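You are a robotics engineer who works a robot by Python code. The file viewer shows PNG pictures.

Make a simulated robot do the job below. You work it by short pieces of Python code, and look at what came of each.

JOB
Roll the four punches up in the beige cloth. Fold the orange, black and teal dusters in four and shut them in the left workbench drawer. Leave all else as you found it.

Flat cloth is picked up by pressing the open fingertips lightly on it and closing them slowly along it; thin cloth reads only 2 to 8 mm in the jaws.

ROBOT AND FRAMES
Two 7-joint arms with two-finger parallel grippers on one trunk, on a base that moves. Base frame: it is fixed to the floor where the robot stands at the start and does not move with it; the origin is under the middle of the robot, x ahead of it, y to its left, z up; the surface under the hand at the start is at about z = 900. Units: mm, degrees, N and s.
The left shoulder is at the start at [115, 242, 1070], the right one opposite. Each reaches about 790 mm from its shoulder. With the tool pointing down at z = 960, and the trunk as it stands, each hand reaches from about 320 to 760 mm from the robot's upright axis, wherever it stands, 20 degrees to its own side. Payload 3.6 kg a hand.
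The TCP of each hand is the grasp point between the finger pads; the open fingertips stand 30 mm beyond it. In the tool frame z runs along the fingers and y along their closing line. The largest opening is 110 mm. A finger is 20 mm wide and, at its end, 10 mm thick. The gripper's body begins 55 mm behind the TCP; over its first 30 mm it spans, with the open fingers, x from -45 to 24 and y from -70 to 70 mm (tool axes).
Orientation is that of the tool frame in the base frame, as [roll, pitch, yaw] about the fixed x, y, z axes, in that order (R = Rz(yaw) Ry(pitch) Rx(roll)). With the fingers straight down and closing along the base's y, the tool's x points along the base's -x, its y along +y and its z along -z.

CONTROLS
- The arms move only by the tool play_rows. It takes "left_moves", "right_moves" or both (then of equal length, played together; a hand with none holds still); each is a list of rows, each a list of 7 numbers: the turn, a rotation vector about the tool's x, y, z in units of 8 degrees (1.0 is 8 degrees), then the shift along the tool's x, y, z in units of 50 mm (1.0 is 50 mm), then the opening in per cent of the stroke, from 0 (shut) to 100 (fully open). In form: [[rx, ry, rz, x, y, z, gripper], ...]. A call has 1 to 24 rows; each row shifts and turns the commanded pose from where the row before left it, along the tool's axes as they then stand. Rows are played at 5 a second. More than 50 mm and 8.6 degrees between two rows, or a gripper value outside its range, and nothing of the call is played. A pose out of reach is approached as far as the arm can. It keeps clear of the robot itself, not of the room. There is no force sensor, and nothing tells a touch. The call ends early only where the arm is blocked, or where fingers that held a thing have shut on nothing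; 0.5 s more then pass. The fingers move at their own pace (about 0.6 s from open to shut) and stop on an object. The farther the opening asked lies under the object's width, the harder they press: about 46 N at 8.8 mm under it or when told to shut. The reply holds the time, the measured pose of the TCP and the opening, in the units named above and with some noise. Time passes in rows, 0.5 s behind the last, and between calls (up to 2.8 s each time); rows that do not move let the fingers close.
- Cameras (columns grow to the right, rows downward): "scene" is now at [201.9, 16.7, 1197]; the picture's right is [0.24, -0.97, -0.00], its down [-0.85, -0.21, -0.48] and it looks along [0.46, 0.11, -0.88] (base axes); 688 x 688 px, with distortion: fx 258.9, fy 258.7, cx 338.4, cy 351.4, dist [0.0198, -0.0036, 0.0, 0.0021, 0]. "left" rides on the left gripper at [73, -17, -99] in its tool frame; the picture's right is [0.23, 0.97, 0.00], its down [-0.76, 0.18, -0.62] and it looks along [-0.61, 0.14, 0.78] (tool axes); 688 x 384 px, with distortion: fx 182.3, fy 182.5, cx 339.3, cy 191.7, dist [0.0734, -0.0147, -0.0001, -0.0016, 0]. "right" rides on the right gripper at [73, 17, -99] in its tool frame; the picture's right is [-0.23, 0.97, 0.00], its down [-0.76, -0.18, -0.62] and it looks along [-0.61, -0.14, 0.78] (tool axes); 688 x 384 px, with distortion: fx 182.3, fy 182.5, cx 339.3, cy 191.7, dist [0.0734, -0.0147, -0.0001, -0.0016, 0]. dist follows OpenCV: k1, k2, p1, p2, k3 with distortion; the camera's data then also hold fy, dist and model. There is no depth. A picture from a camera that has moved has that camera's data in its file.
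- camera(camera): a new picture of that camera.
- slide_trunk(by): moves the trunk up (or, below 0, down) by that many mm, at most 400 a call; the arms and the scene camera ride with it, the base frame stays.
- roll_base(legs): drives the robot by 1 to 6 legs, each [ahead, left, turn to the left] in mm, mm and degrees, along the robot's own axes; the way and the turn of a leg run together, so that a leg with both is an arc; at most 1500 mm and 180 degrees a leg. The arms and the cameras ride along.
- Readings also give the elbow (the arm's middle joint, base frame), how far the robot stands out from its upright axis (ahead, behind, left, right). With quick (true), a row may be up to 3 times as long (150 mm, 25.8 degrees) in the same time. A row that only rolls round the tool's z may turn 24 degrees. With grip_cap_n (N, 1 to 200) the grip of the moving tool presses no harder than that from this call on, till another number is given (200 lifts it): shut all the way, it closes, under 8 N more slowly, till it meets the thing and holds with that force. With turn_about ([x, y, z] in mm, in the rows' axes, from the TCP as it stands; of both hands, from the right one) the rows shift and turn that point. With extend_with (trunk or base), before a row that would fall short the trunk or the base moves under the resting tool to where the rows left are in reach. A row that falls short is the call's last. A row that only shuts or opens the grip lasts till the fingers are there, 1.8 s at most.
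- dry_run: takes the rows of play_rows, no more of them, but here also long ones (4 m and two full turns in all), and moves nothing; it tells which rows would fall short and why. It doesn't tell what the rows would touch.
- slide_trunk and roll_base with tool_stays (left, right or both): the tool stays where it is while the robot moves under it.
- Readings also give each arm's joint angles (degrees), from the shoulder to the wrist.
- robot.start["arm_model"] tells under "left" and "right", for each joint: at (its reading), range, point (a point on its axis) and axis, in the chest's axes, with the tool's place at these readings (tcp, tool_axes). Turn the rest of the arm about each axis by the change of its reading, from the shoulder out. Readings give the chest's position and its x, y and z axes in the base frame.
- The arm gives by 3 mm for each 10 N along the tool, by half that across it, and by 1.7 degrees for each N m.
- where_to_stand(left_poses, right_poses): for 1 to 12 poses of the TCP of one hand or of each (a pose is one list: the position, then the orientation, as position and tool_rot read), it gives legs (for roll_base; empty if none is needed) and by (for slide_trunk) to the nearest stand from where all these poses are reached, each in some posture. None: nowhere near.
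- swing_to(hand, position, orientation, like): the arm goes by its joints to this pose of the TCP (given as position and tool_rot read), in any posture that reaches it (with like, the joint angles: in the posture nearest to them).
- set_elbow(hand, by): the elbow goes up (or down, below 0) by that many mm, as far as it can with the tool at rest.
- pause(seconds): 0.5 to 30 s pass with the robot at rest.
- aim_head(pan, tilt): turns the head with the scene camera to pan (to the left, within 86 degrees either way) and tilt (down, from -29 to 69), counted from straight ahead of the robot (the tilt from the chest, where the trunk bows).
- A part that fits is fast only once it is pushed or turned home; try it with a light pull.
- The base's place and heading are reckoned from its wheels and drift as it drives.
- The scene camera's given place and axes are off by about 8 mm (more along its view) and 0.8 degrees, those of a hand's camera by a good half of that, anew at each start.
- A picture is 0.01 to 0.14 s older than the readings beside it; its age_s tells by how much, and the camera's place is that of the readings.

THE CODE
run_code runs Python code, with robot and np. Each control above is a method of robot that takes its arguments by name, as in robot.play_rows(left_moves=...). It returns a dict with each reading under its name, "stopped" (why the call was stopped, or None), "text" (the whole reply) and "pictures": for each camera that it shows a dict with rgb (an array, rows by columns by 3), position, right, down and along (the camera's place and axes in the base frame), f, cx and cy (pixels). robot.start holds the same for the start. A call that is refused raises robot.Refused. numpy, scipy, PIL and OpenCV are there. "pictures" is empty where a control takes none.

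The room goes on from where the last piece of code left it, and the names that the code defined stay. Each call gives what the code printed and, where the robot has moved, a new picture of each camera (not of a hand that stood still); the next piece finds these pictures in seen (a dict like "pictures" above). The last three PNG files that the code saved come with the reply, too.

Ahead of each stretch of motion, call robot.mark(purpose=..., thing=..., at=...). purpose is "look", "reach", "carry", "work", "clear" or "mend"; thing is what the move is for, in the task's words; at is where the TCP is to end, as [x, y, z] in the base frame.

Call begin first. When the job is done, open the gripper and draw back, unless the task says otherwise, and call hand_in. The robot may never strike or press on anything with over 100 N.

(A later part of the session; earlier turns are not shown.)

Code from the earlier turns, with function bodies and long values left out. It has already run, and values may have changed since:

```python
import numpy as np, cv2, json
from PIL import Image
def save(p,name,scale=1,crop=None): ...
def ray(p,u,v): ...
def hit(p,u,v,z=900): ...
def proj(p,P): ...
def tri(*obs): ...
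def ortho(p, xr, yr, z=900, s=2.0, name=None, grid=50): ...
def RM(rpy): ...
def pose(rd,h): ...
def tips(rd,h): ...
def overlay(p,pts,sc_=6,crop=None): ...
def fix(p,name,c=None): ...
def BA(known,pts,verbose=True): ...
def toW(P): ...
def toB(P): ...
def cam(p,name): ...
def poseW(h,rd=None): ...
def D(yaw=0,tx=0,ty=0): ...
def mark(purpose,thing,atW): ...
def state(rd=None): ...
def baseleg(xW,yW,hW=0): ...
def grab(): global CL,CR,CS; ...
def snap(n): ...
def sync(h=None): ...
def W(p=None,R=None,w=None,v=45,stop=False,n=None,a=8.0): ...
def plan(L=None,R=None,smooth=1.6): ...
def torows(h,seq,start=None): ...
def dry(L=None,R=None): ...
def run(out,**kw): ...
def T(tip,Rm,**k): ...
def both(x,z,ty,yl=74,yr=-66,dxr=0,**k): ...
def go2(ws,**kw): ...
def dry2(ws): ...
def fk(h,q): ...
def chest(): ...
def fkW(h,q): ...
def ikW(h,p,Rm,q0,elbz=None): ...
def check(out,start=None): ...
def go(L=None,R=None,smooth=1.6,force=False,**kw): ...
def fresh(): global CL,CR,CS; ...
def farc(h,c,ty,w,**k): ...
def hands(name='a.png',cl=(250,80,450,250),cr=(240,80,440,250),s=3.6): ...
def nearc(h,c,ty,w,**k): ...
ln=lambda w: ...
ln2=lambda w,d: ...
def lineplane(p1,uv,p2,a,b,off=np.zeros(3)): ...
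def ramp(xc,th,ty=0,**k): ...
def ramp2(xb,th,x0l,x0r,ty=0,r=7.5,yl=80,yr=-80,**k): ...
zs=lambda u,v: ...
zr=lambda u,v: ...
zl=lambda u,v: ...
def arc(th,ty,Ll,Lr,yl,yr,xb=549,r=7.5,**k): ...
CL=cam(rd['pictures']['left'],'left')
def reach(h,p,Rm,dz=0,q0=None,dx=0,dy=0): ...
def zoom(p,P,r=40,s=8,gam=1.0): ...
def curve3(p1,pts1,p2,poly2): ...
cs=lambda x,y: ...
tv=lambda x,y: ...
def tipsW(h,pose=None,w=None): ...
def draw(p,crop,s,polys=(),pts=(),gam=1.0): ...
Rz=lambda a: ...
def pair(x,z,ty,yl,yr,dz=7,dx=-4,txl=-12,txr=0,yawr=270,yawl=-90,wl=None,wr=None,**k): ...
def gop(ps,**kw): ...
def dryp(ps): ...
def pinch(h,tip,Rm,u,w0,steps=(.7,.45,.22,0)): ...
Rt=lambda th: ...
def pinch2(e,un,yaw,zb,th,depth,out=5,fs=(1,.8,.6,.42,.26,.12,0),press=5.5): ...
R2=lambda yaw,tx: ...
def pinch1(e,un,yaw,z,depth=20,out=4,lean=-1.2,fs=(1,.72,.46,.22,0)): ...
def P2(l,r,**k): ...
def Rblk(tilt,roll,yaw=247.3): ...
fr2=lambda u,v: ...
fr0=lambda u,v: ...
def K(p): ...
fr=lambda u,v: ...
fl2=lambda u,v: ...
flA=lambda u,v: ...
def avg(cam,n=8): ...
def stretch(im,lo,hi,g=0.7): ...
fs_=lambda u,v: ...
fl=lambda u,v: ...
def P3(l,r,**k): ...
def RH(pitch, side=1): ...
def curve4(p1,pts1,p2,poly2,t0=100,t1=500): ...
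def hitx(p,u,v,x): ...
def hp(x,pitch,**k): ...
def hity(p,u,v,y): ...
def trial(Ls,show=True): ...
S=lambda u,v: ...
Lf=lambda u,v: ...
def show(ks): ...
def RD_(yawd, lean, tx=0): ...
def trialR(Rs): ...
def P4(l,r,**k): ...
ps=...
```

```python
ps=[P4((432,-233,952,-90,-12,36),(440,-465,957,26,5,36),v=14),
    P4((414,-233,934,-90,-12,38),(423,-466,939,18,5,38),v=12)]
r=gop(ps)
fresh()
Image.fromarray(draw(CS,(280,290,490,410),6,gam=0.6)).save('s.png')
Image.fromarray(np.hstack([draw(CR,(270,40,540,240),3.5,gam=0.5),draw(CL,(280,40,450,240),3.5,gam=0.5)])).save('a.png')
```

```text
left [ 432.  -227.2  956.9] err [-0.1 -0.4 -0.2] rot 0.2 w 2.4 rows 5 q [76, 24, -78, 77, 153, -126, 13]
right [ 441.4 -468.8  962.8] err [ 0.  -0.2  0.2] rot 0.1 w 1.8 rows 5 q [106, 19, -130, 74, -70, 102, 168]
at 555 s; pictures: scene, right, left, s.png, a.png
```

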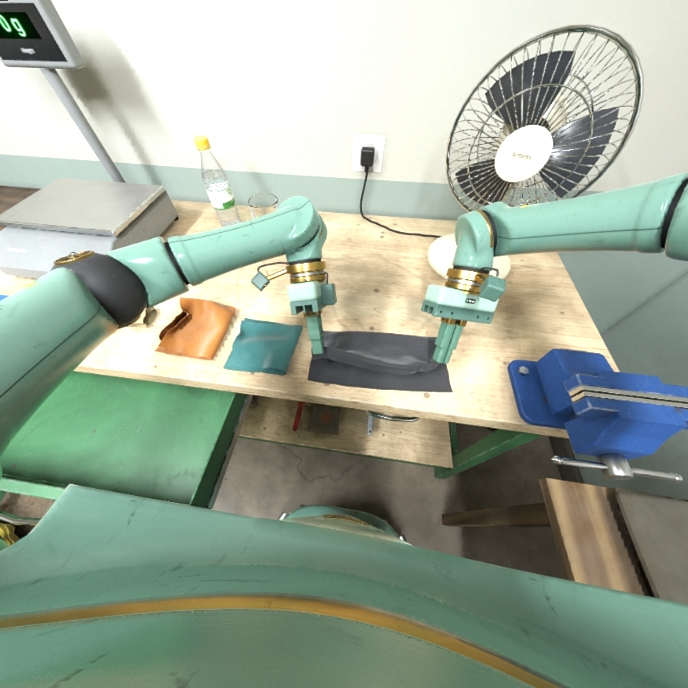

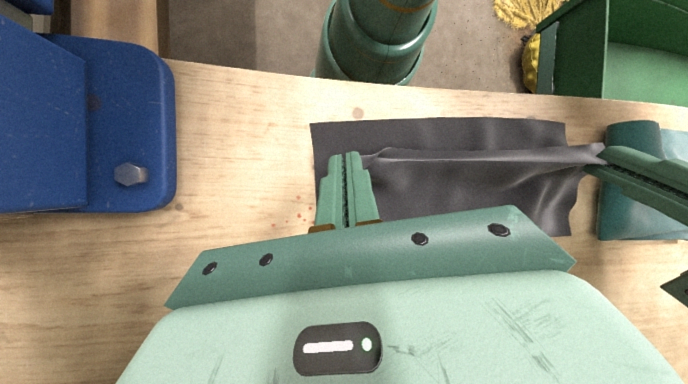

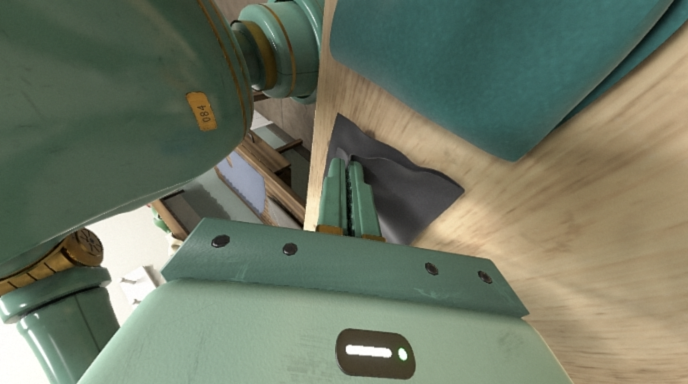

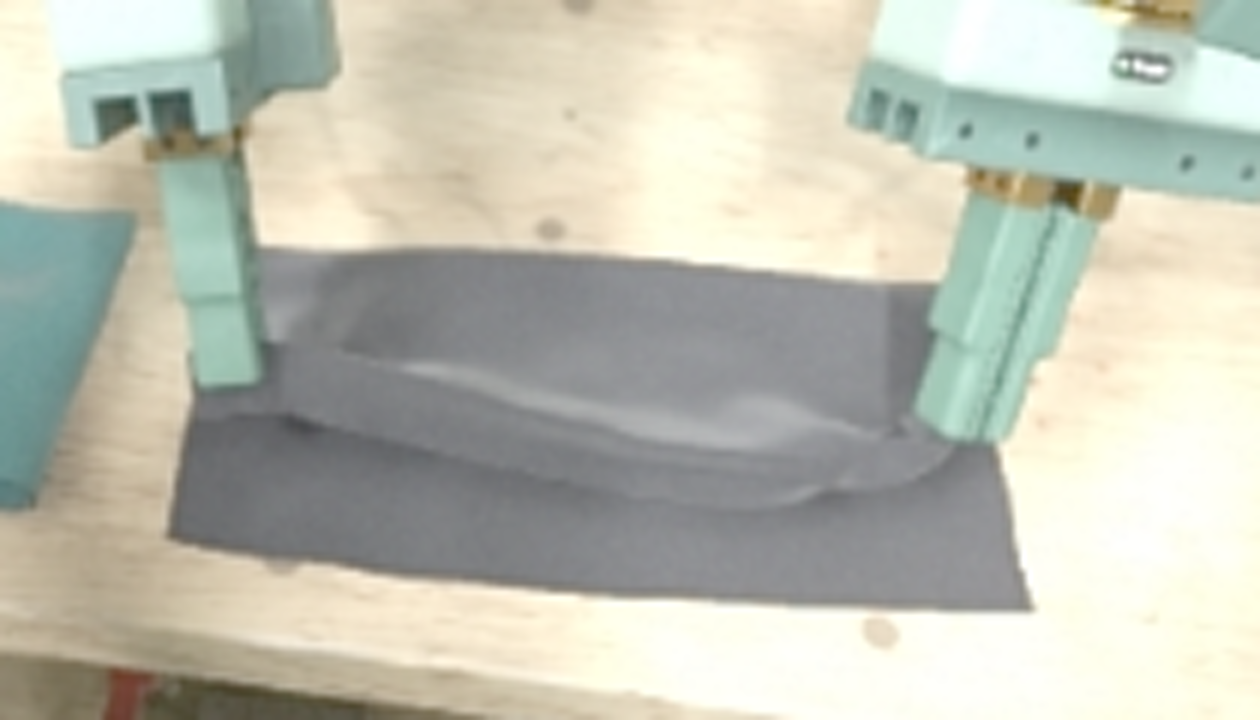

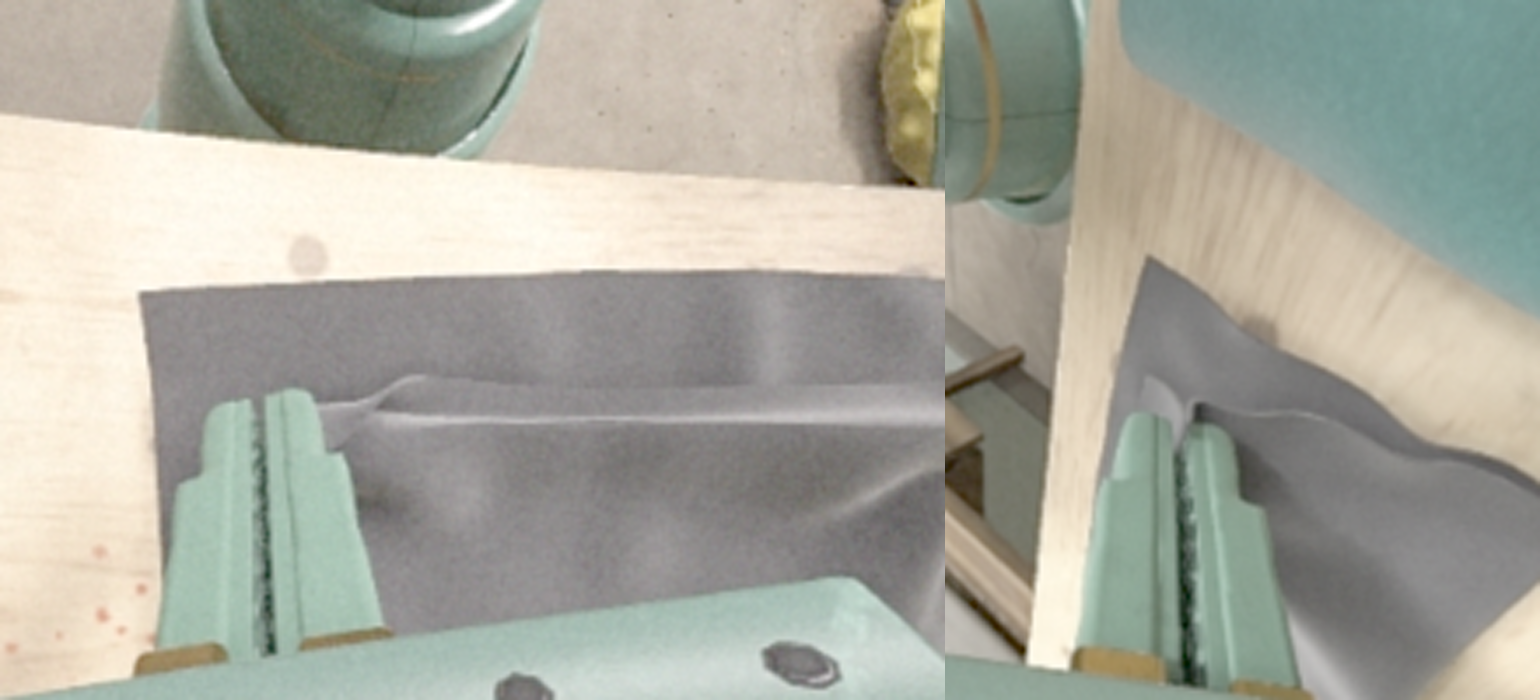

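```python
ortho(CS,(340,540),(-520,-190),z=903,s=4,name='o1.png',grid=20);
S=lambda u,v:(280+u/6-.5,290+v/6-.5); Rf=lambda u,v:(270+u/3.5-.5,40+v/3.5-.5)
print(curve4(CS,[S(400,452),S(500,475),S(620,497),S(740,510),S(800,500)],CR,[Rf(380,395),Rf(415,375),Rf(500,385),Rf(700,387),Rf(940,385),(600,146)],300,700))
print(hit(CR,*Rf(141,293),902.5),hit(CR,564.5,123,902.5),hit(CR,571,235,904),hit(CL,338,113,898),hit(CL,464.5,190,900))
```

```text
[[ 402.4 -293.   920.1    0.7]
 [ 401.8 -325.8  914.5    0.2]
 [ 402.1 -365.1  909.7    0.2]
 [ 402.3 -403.2  911.     0.3]
 [ 403.6 -420.1  919.6    0.2]]
[ 380.7 -495.7  902.5] [ 367.9 -224.9  902.5] [ 487.5 -213.6  904. ] [ 371.2 -216.1  898. ] [ 490.7 -211.7  900. ]
at 555 s; pictures: o1.png
```

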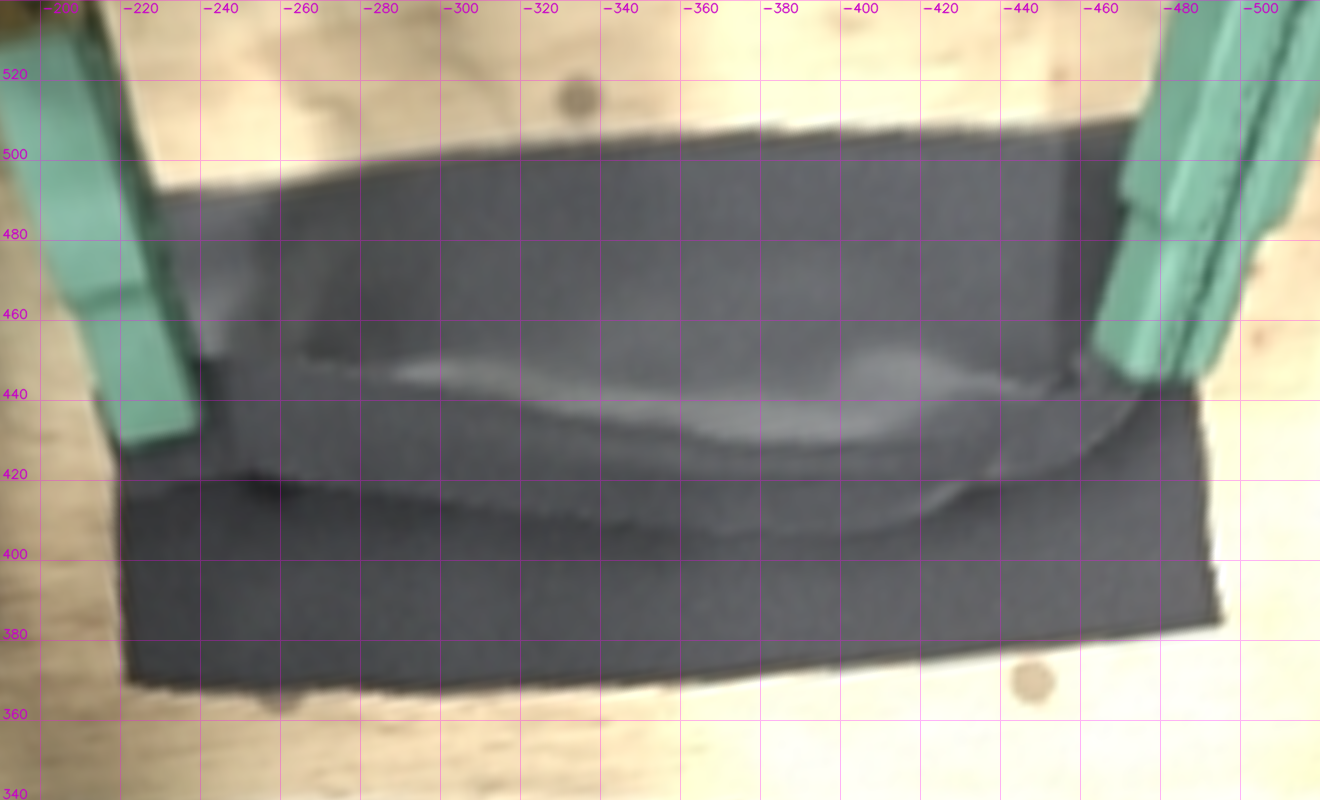

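```python
r=gop([P4((417,-233,919,-90,-12,32),(425,-466,924,18,5,34),v=9),P4((420,-233,908,-90,-10,22),(427,-467,913,18,5,26),v=8)])
mark('clear','black duster',np.array([405,-232,990]))
Lw=[T((415,-233,907),D(-90,-10,18),w=12,n=1),T((409,-233,908),D(-90,-10,14),w=24,n=1),T((403,-233,910),D(-90,-10,10),w=36,n=1),T((399,-233,922),D(-90,-8,8),w=36,n=1),T((400,-236,950),D(-95,-5,4),n=1),T((402,-245,975),D(-102,-3,2),n=1)]
Rw=[T((425,-470,912),D(18,5,23),w=12,n=1),T((421,-475,912),D(18,5,20),w=24,n=1),T((416,-481,913),D(18,5,17),w=32,n=1),T((410,-487,925),D(19,5,14),w=32,n=1),T((410,-495,953),D(24,4,10),n=1),T((410,-510,985),D(31,3,7),n=1)]
r=go(L=Lw,R=Rw)
fresh()
Image.fromarray(draw(CS,(280,290,490,410),6,gam=0.6)).save('s.png')
ortho(CS,(340,540),(-520,-190),z=903,s=4,name='o1.png',grid=20);
```

```text
left [ 431.3 -228.   934.8] err [ 0.3 -0.2 -0.6] rot 0.3 w 2.4 rows 3 q [70, 28, -73, 90, 130, -117, 12]
right [ 442.2 -470.2  940.3] err [ 2.1 -0.6  0.4] rot 0.4 w 1.6 rows 3 q [116, 13, -147, 84, -51, 74, 173]
DRY: right hand would fall short: row 1, 2, 3, 4 (row 1: joint 3, 7 at its end (1 is at the shoulder); short by 7.0 mm and 3.0 degrees; another posture of the arm reaches the last pose; with extend_with the robot looks for a place from which the rows are in reach)
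Traceback (most recent call last):
  File "code305", line 5, in <module>
    r=go(L=Lw,R=Rw)
  File "code30", line 10, in go
    if not force and not check(out): raise RuntimeError('not played')
                                     ^^^^^^^^^^^^^^^^^^^^^^^^^^^^^^^^
RuntimeError: not played
at 559 s; pictures: scene, right, left
```

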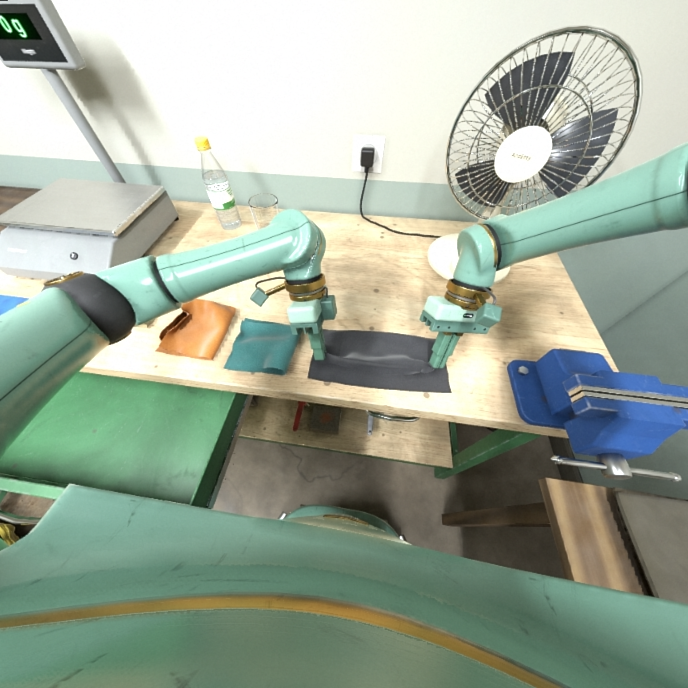

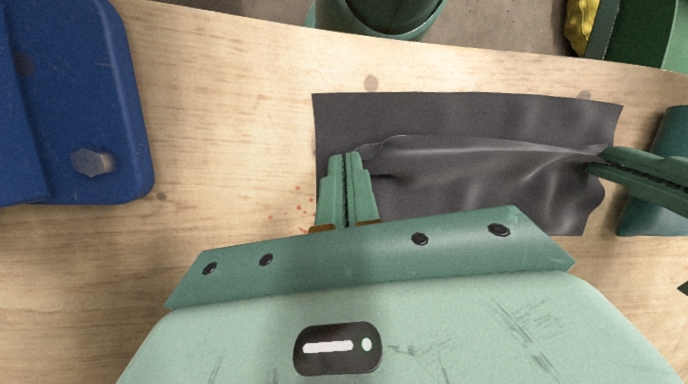

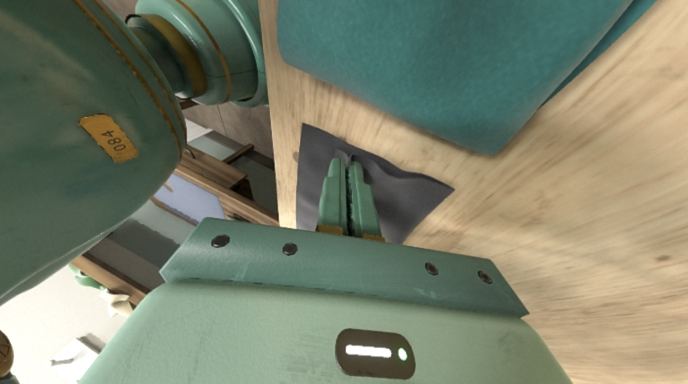

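```python
fresh()
Image.fromarray(draw(dict(CS,rgb=avg('scene',4)),(280,290,490,410),6,gam=0.6)).save('s.png')
ortho(CS,(340,540),(-520,-190),z=905,s=4,name='o1.png',grid=20);
Image.fromarray(np.hstack([draw(dict(CR,rgb=avg('right',5)),(270,60,540,260),3.5,gam=0.5),draw(CL,(280,60,470,260),3.5,gam=0.5)])).save('a.png')
```

```text
at 559 s; pictures: s.png, o1.png, a.png
```

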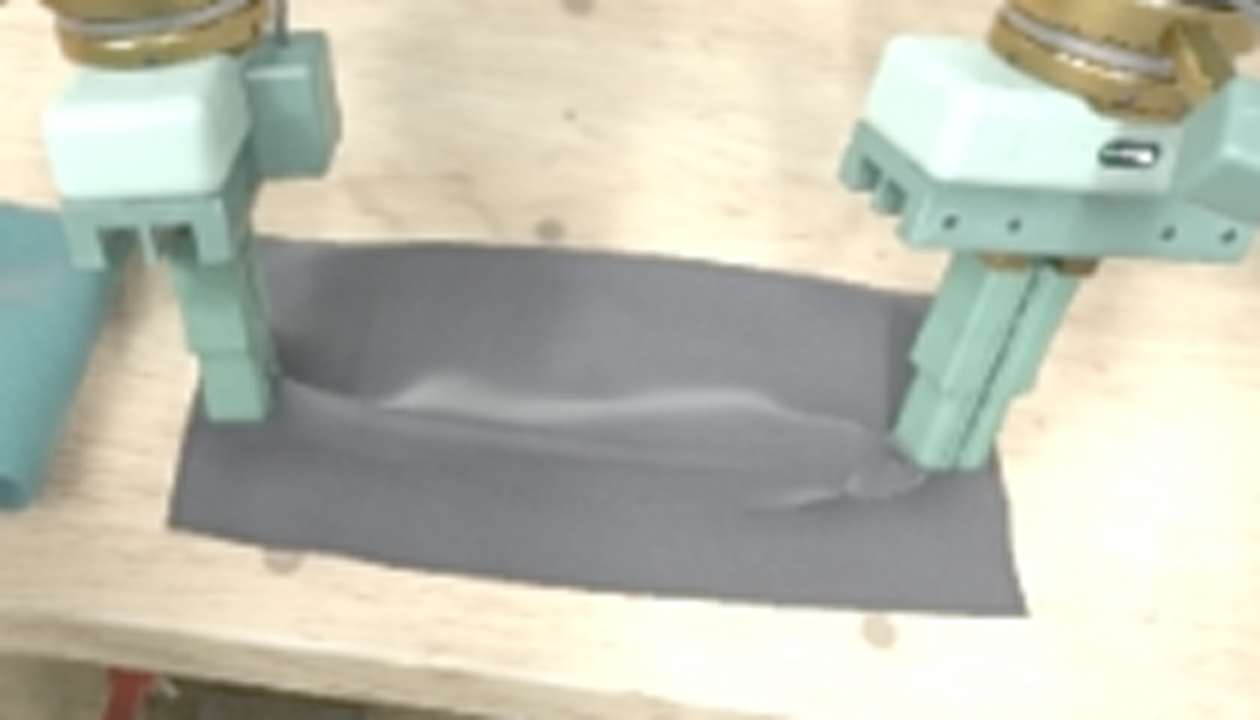

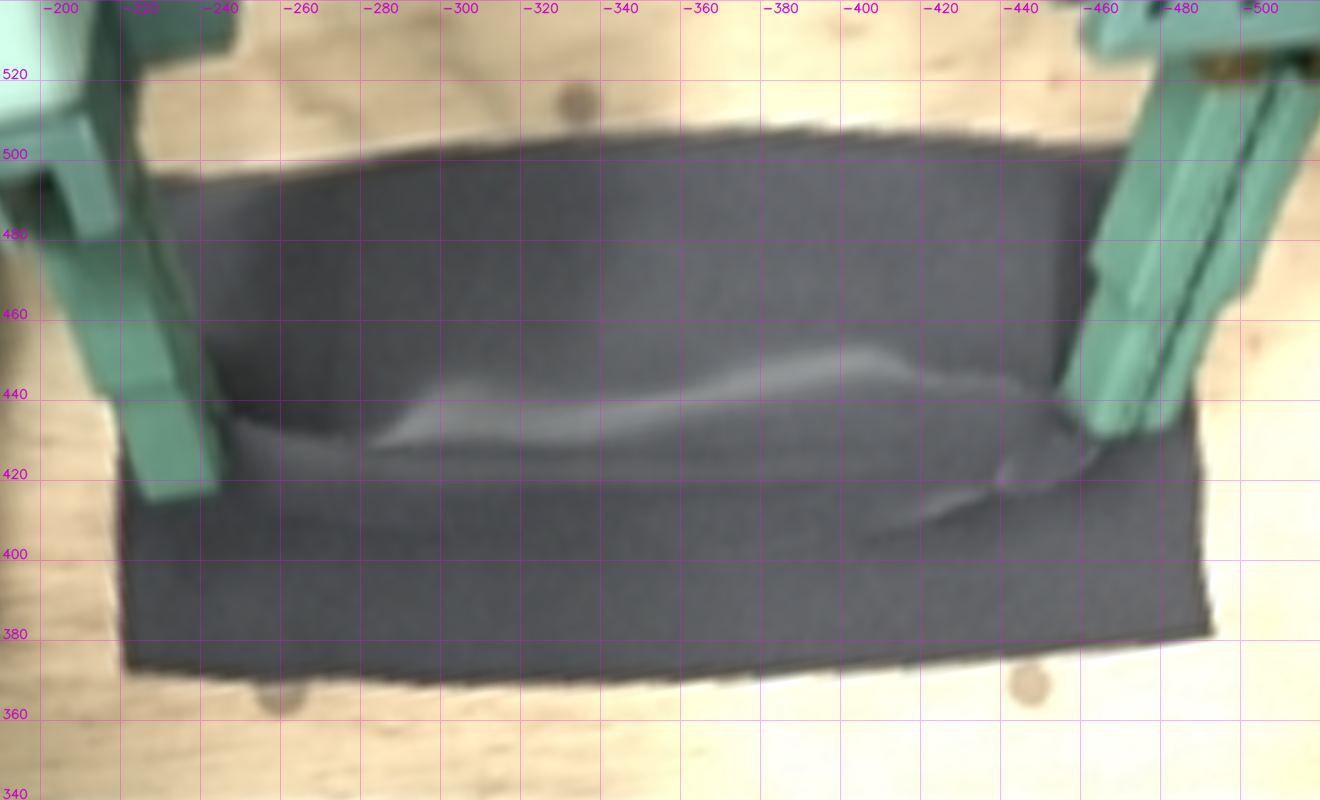

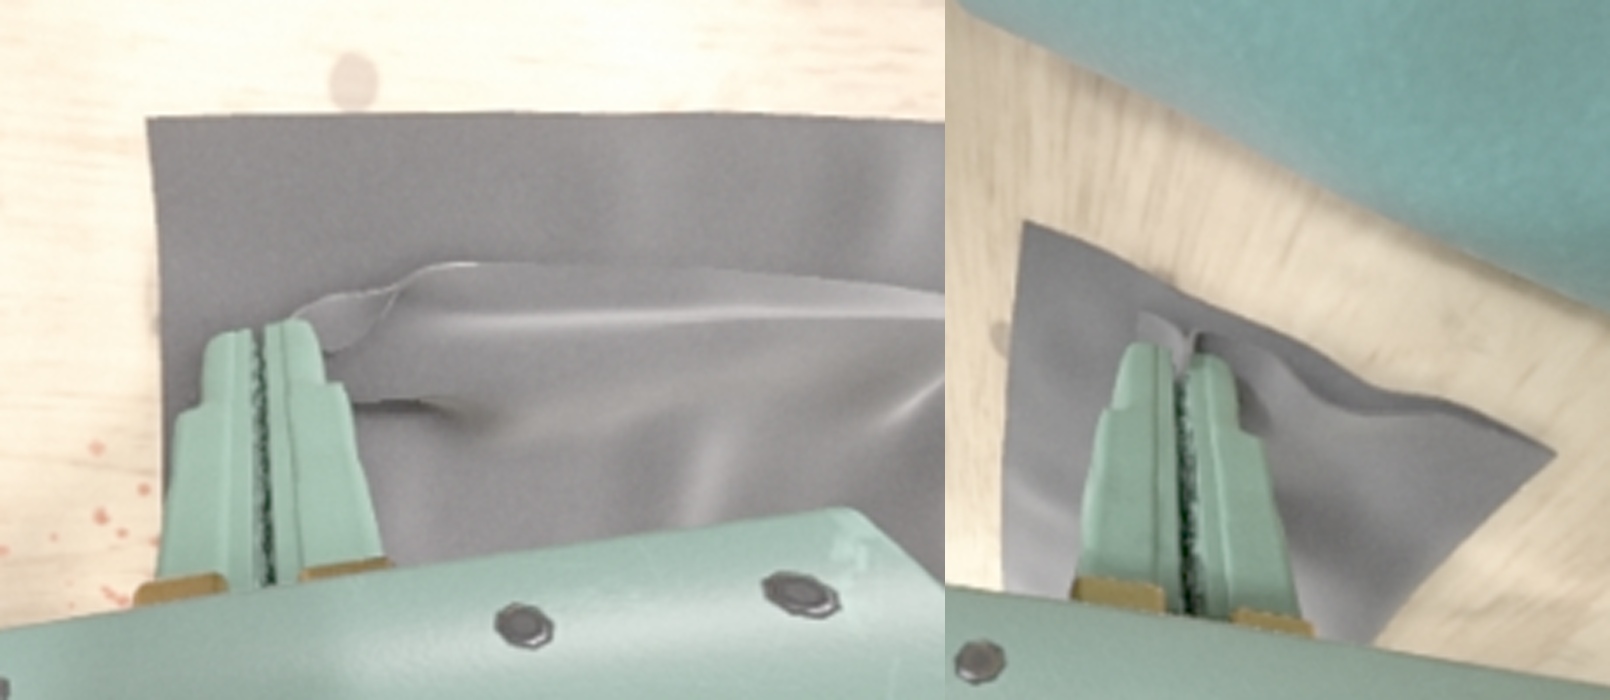

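```python
Lw=[T((416,-233,903),D(-90,-6,10),n=2),T((414,-233,900.5),D(-90,-3,0),n=1),T((409,-233,900.5),D(-90,-3,-1),w=12,n=1),T((403,-233,900.5),D(-90,-3,-2),w=24,n=1),T((397,-233,901),D(-90,-3,-3),w=36,n=1),T((395,-233,915),D(-90,-3,-3),w=36,n=1),T((397,-236,945),D(-95,-3,0),n=1),T((400,-245,975),D(-102,-3,0),n=1)]
Rw=[T((421,-468,912),D(24,5,26),n=2),T((416,-469,911),D(28,5,25),n=1),T((413,-472,911),D(30,5,24),w=12,n=1),T((410,-477,911),D(31,5,23),w=24,n=1),T((406,-483,912),D(32,5,22),w=32,n=1),T((403,-489,925),D(34,5,19),w=32,n=1),T((405,-497,953),D(39,4,14),n=1),T((410,-510,985),D(45,3,10),n=1)]
r=go(L=Lw,R=Rw)
fresh()
Image.fromarray(draw(CS,(280,290,490,410),6,gam=0.6)).save('s.png')
ortho(CS,(340,540),(-520,-190),z=903,s=4,name='o1.png',grid=20);
```

```text
left [ 400.6 -243.7 1004.5] err [ 0.6 -0.2 -0.5] rot 0.3 w 35.5 rows 10 q [80, 30, -76, 116, 121, -121, 23]
right [ 415.3 -511.4 1014.5] err [ 0.1  0.1 -0. ] rot 0.2 w 31.8 rows 10 q [135, 27, -146, 111, -67, 62, 166]
at 562 s; pictures: scene, right, left, s.png, o1.png
```

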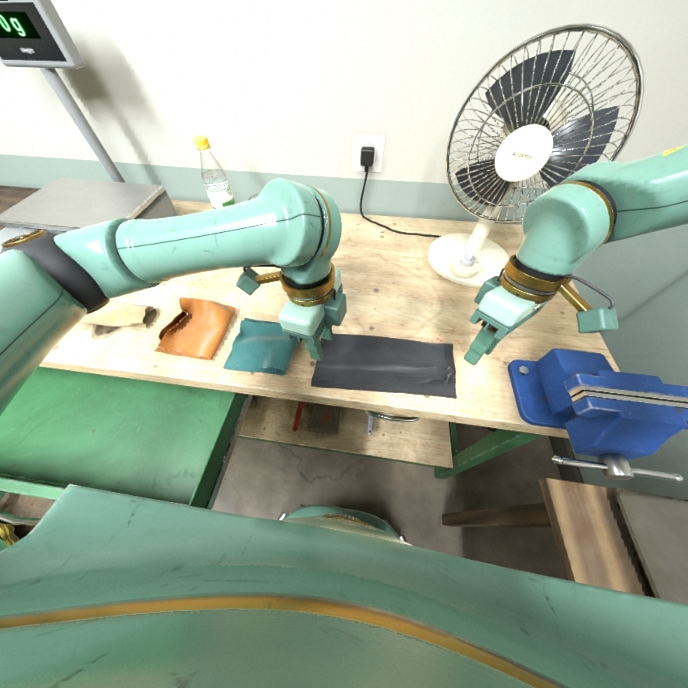

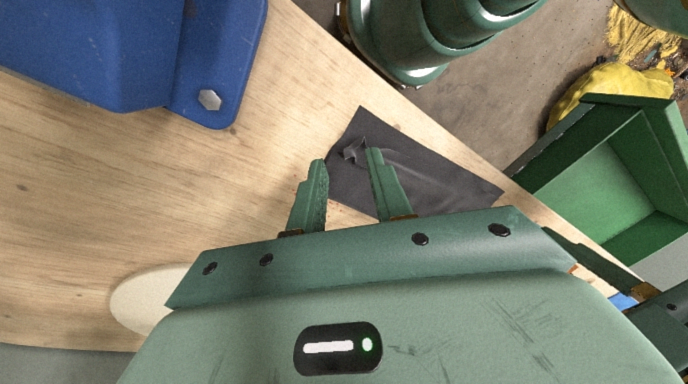

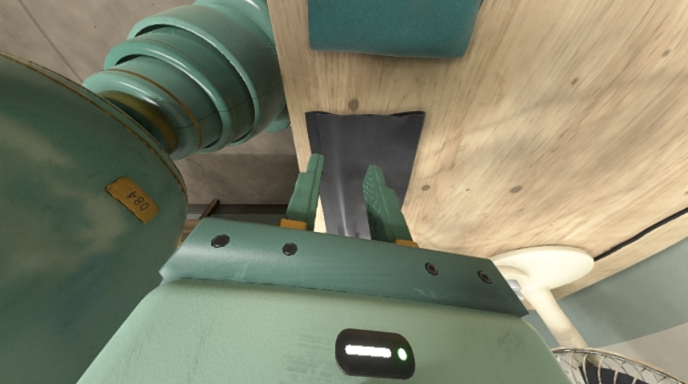

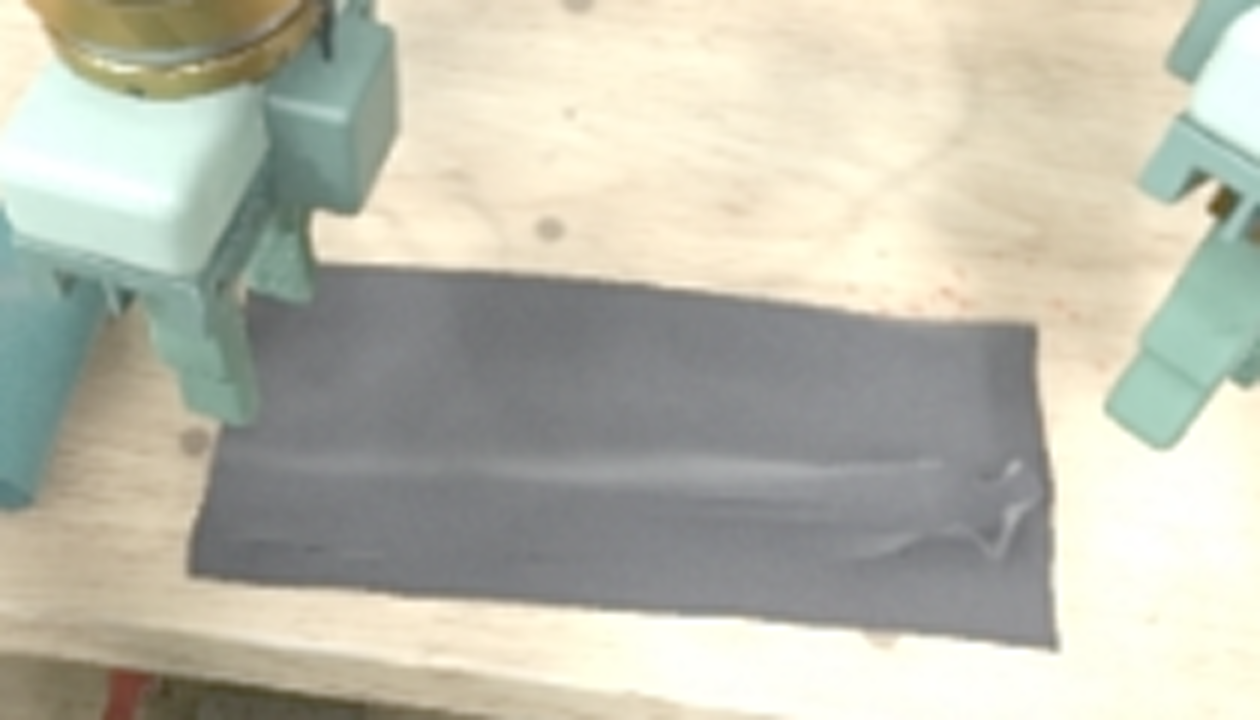

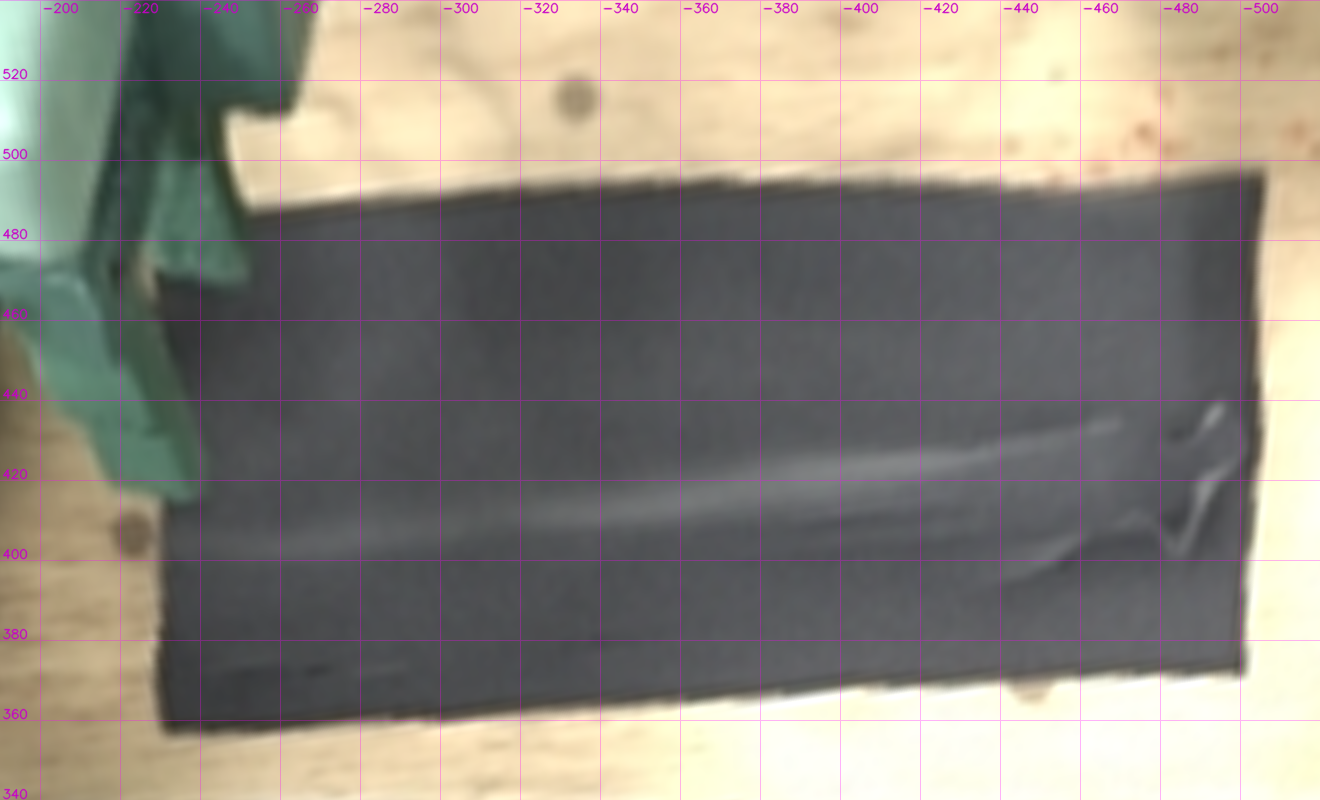

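```python
c=dict(CR,rgb=avg('right',10)); a=dict(CS,rgb=avg('scene',8))
Image.fromarray(stretch(draw(c,(315,100,415,200),10),40,140)).save('r.png')
Image.fromarray(stretch(draw(a,(405,335,470,405),14),50,150)).save('s.png')
```

```text
at 562 s; pictures: r.png, s.png
```

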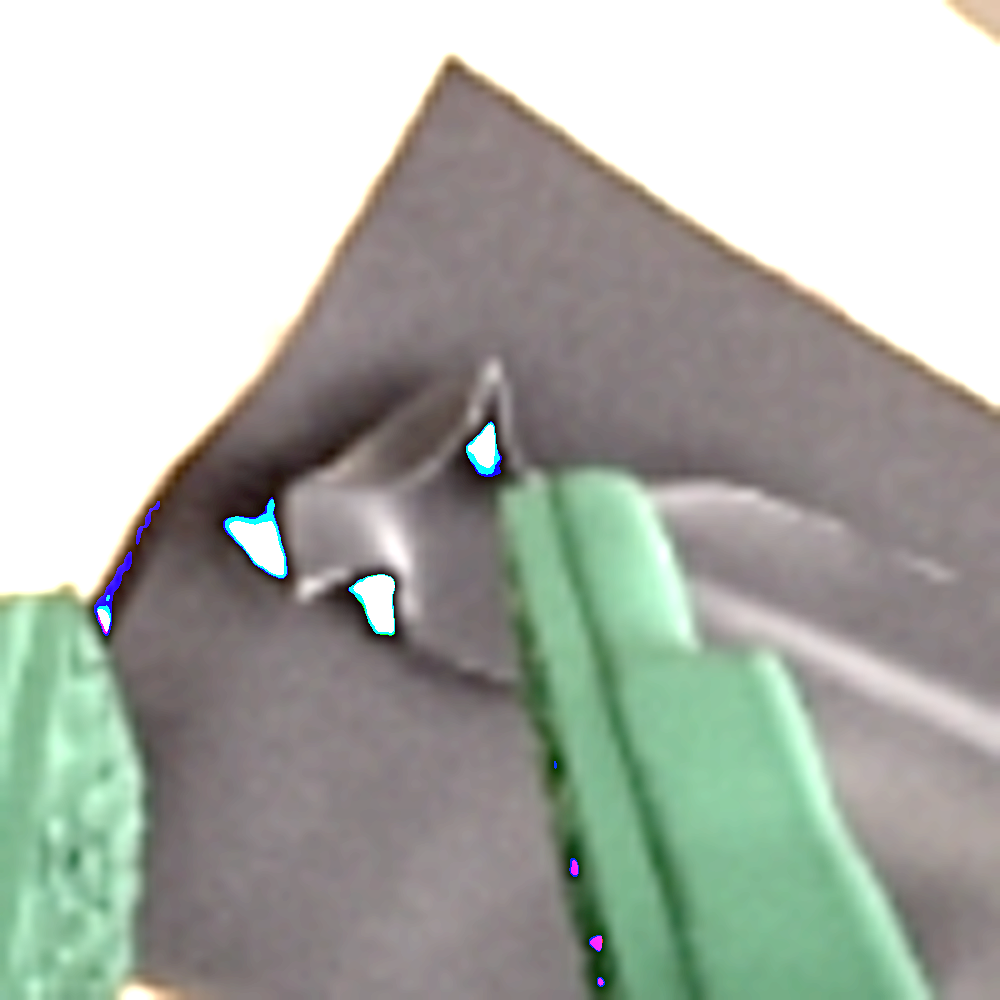

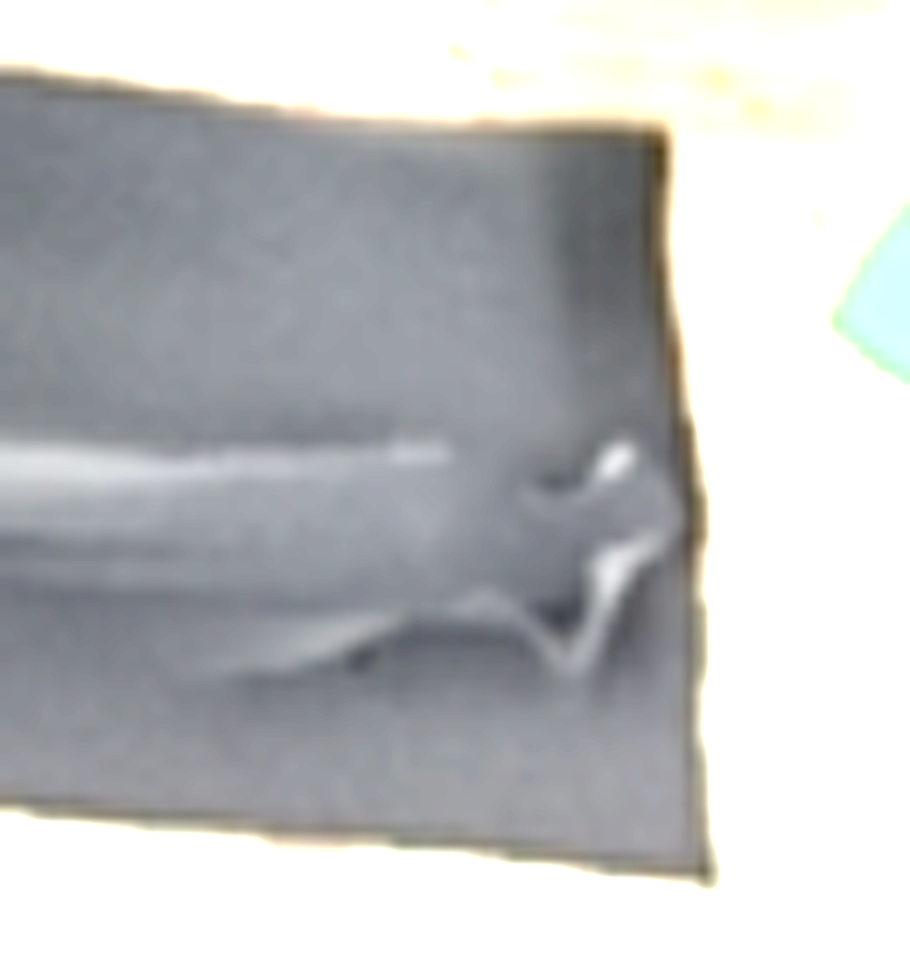

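```python
S=lambda u,v:(405+u/14-.5,335+v/14-.5); Rf=lambda u,v:(315+u/10-.5,100+v/10-.5)
for k,s_,r_ in (('A',(620,450),(300,598)),('B',(570,672),(493,360)),('C',(672,520),(288,490)),('D',(612,570),(400,485)),('E',(540,495),(410,610)),('corner',(710,880),(450,58)),('hem',(400,610),(700,485))):
    print(k,tri((a,*S(*s_)),(c,*Rf(*r_))))
Image.fromarray(draw(c,(330,125,385,175),18,gam=0.6)).save('r.png')
```

```text
A (array([ 425.8, -488.4,  918.8]), [2.1, 2.1])
B (array([ 393.1, -481.5,  913.1]), [2.5, 2.5])
C (array([ 416.4, -495.4,  916.8]), [2.6, 2.6])
D (array([ 408.1, -485.7,  918.1]), [1.1, 1.1])
E (array([ 419.2, -476.8,  918.2]), [0.3, 0.3])
corner (array([ 370.2, -500.8,  903.9]), [2.4, 2.4])
hem (array([ 392.2, -456.3,  924.1]), [3.1, 3.1])
at 562 s; pictures: r.png
```

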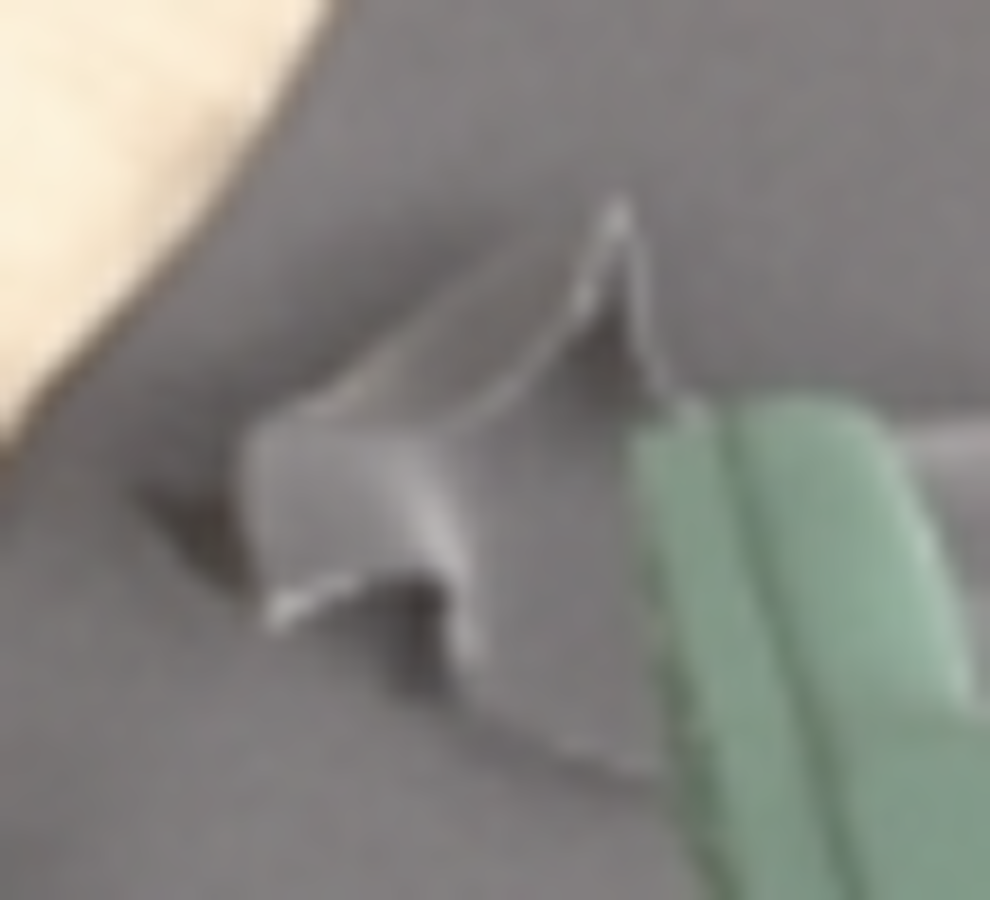

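```python
pc=np.array([416,-484.5,0])
mark('mend','black duster: crumpled corner',pc+[0,0,939])
r=go(R=[T((412,-505,985),D(100,2,5),a=18),T(pc+[0,-5,965],D(185),a=20),T(pc+[0,0,945],D(200),a=10)],quick=True)
fresh()
c=dict(CR,rgb=avg('right',8))
Image.fromarray(draw(c,(300,95,400,195),9,gam=0.6,pts=[(425.8,-488.4,918.8),(393.1,-481.5,913.1),(416.4,-495.4,916.8)])).save('r.png')
```

```text
right [ 415.8 -484.8  974.7] err [-0.2 -0.3 -0.3] rot 0.3 w 31.8 rows 9 q [119, 33, -129, 116, -102, 70, 35]
at 564 s; pictures: scene, right, r.png
```

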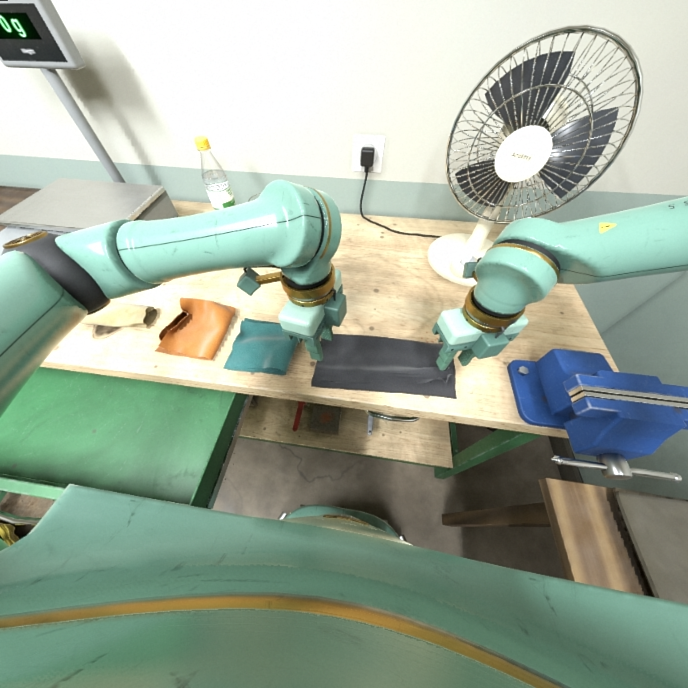

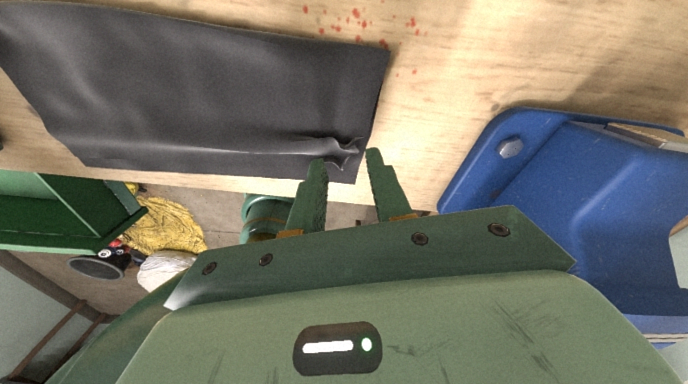

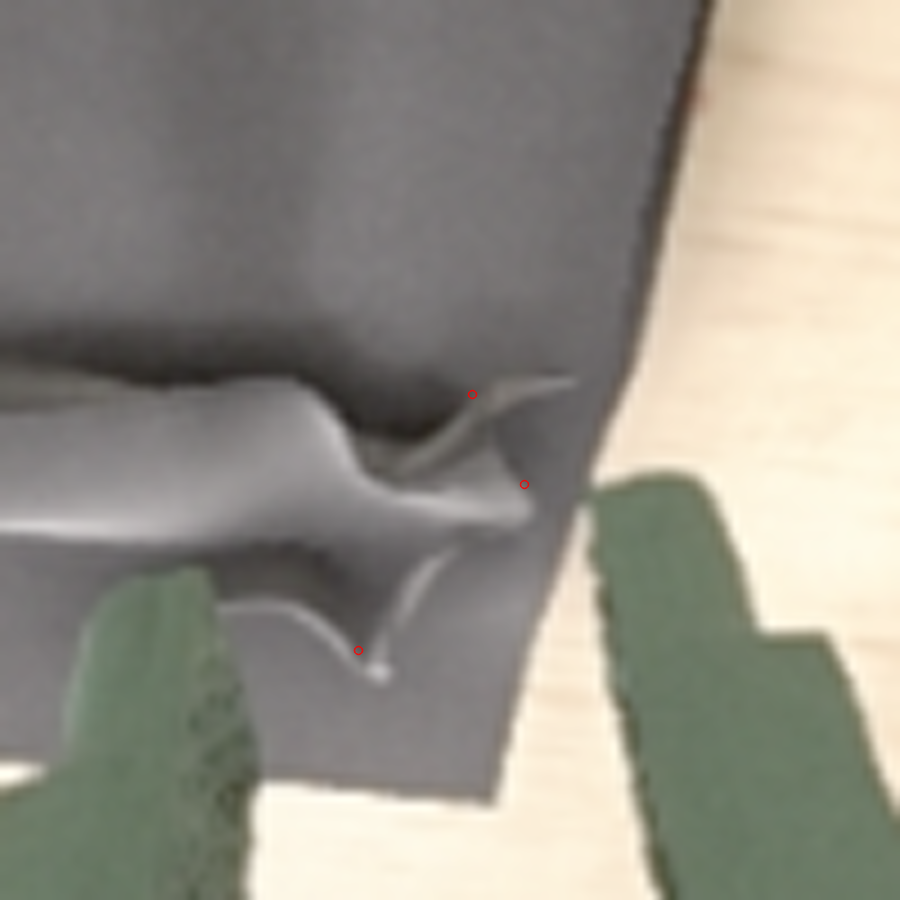

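```python
dv=np.array([0.87,0.5,0]); pc=np.array([420,-464,0.]); Rm=D(120)
mark('work','black duster: smooth the corner',pc-13*dv+[0,0,933])
r=go(R=[T(pc+[0,0,930],Rm,a=20),T(pc+[0,0,902.8],Rm,v=12,stop=True)],quick=True)
r=go(R=[T(pc-dv*(w-32)/2+[0,0,902.8],Rm,w=w,n=1) for w in (38,45,52,58)]+[W(n=2,stop=True),T(pc-dv*13+[0,0,925],Rm,v=12),T(pc-dv*13+[0,-15,975],D(125),v=25)],smooth=0)
fresh()
Image.fromarray(draw(dict(CS,rgb=avg('scene',4)),(280,290,490,410),6,gam=0.6)).save('s.png')
ortho(CS,(340,540),(-520,-190),z=903,s=4,name='o1.png',grid=20);
```

```text
right [ 419.9 -463.8  934.4] err [-0.1  0.2  1.6] rot 0.2 w 31.6 rows 7 q [108, 31, -123, 112, -110, 72, 118]
right [ 409.  -485.  1004.9] err [ 0.3  0.5 -0.1] rot 0.1 w 58.3 rows 10 q [119, 37, -122, 118, -104, 78, 108]
at 569 s; pictures: scene, right, s.png, o1.png
```

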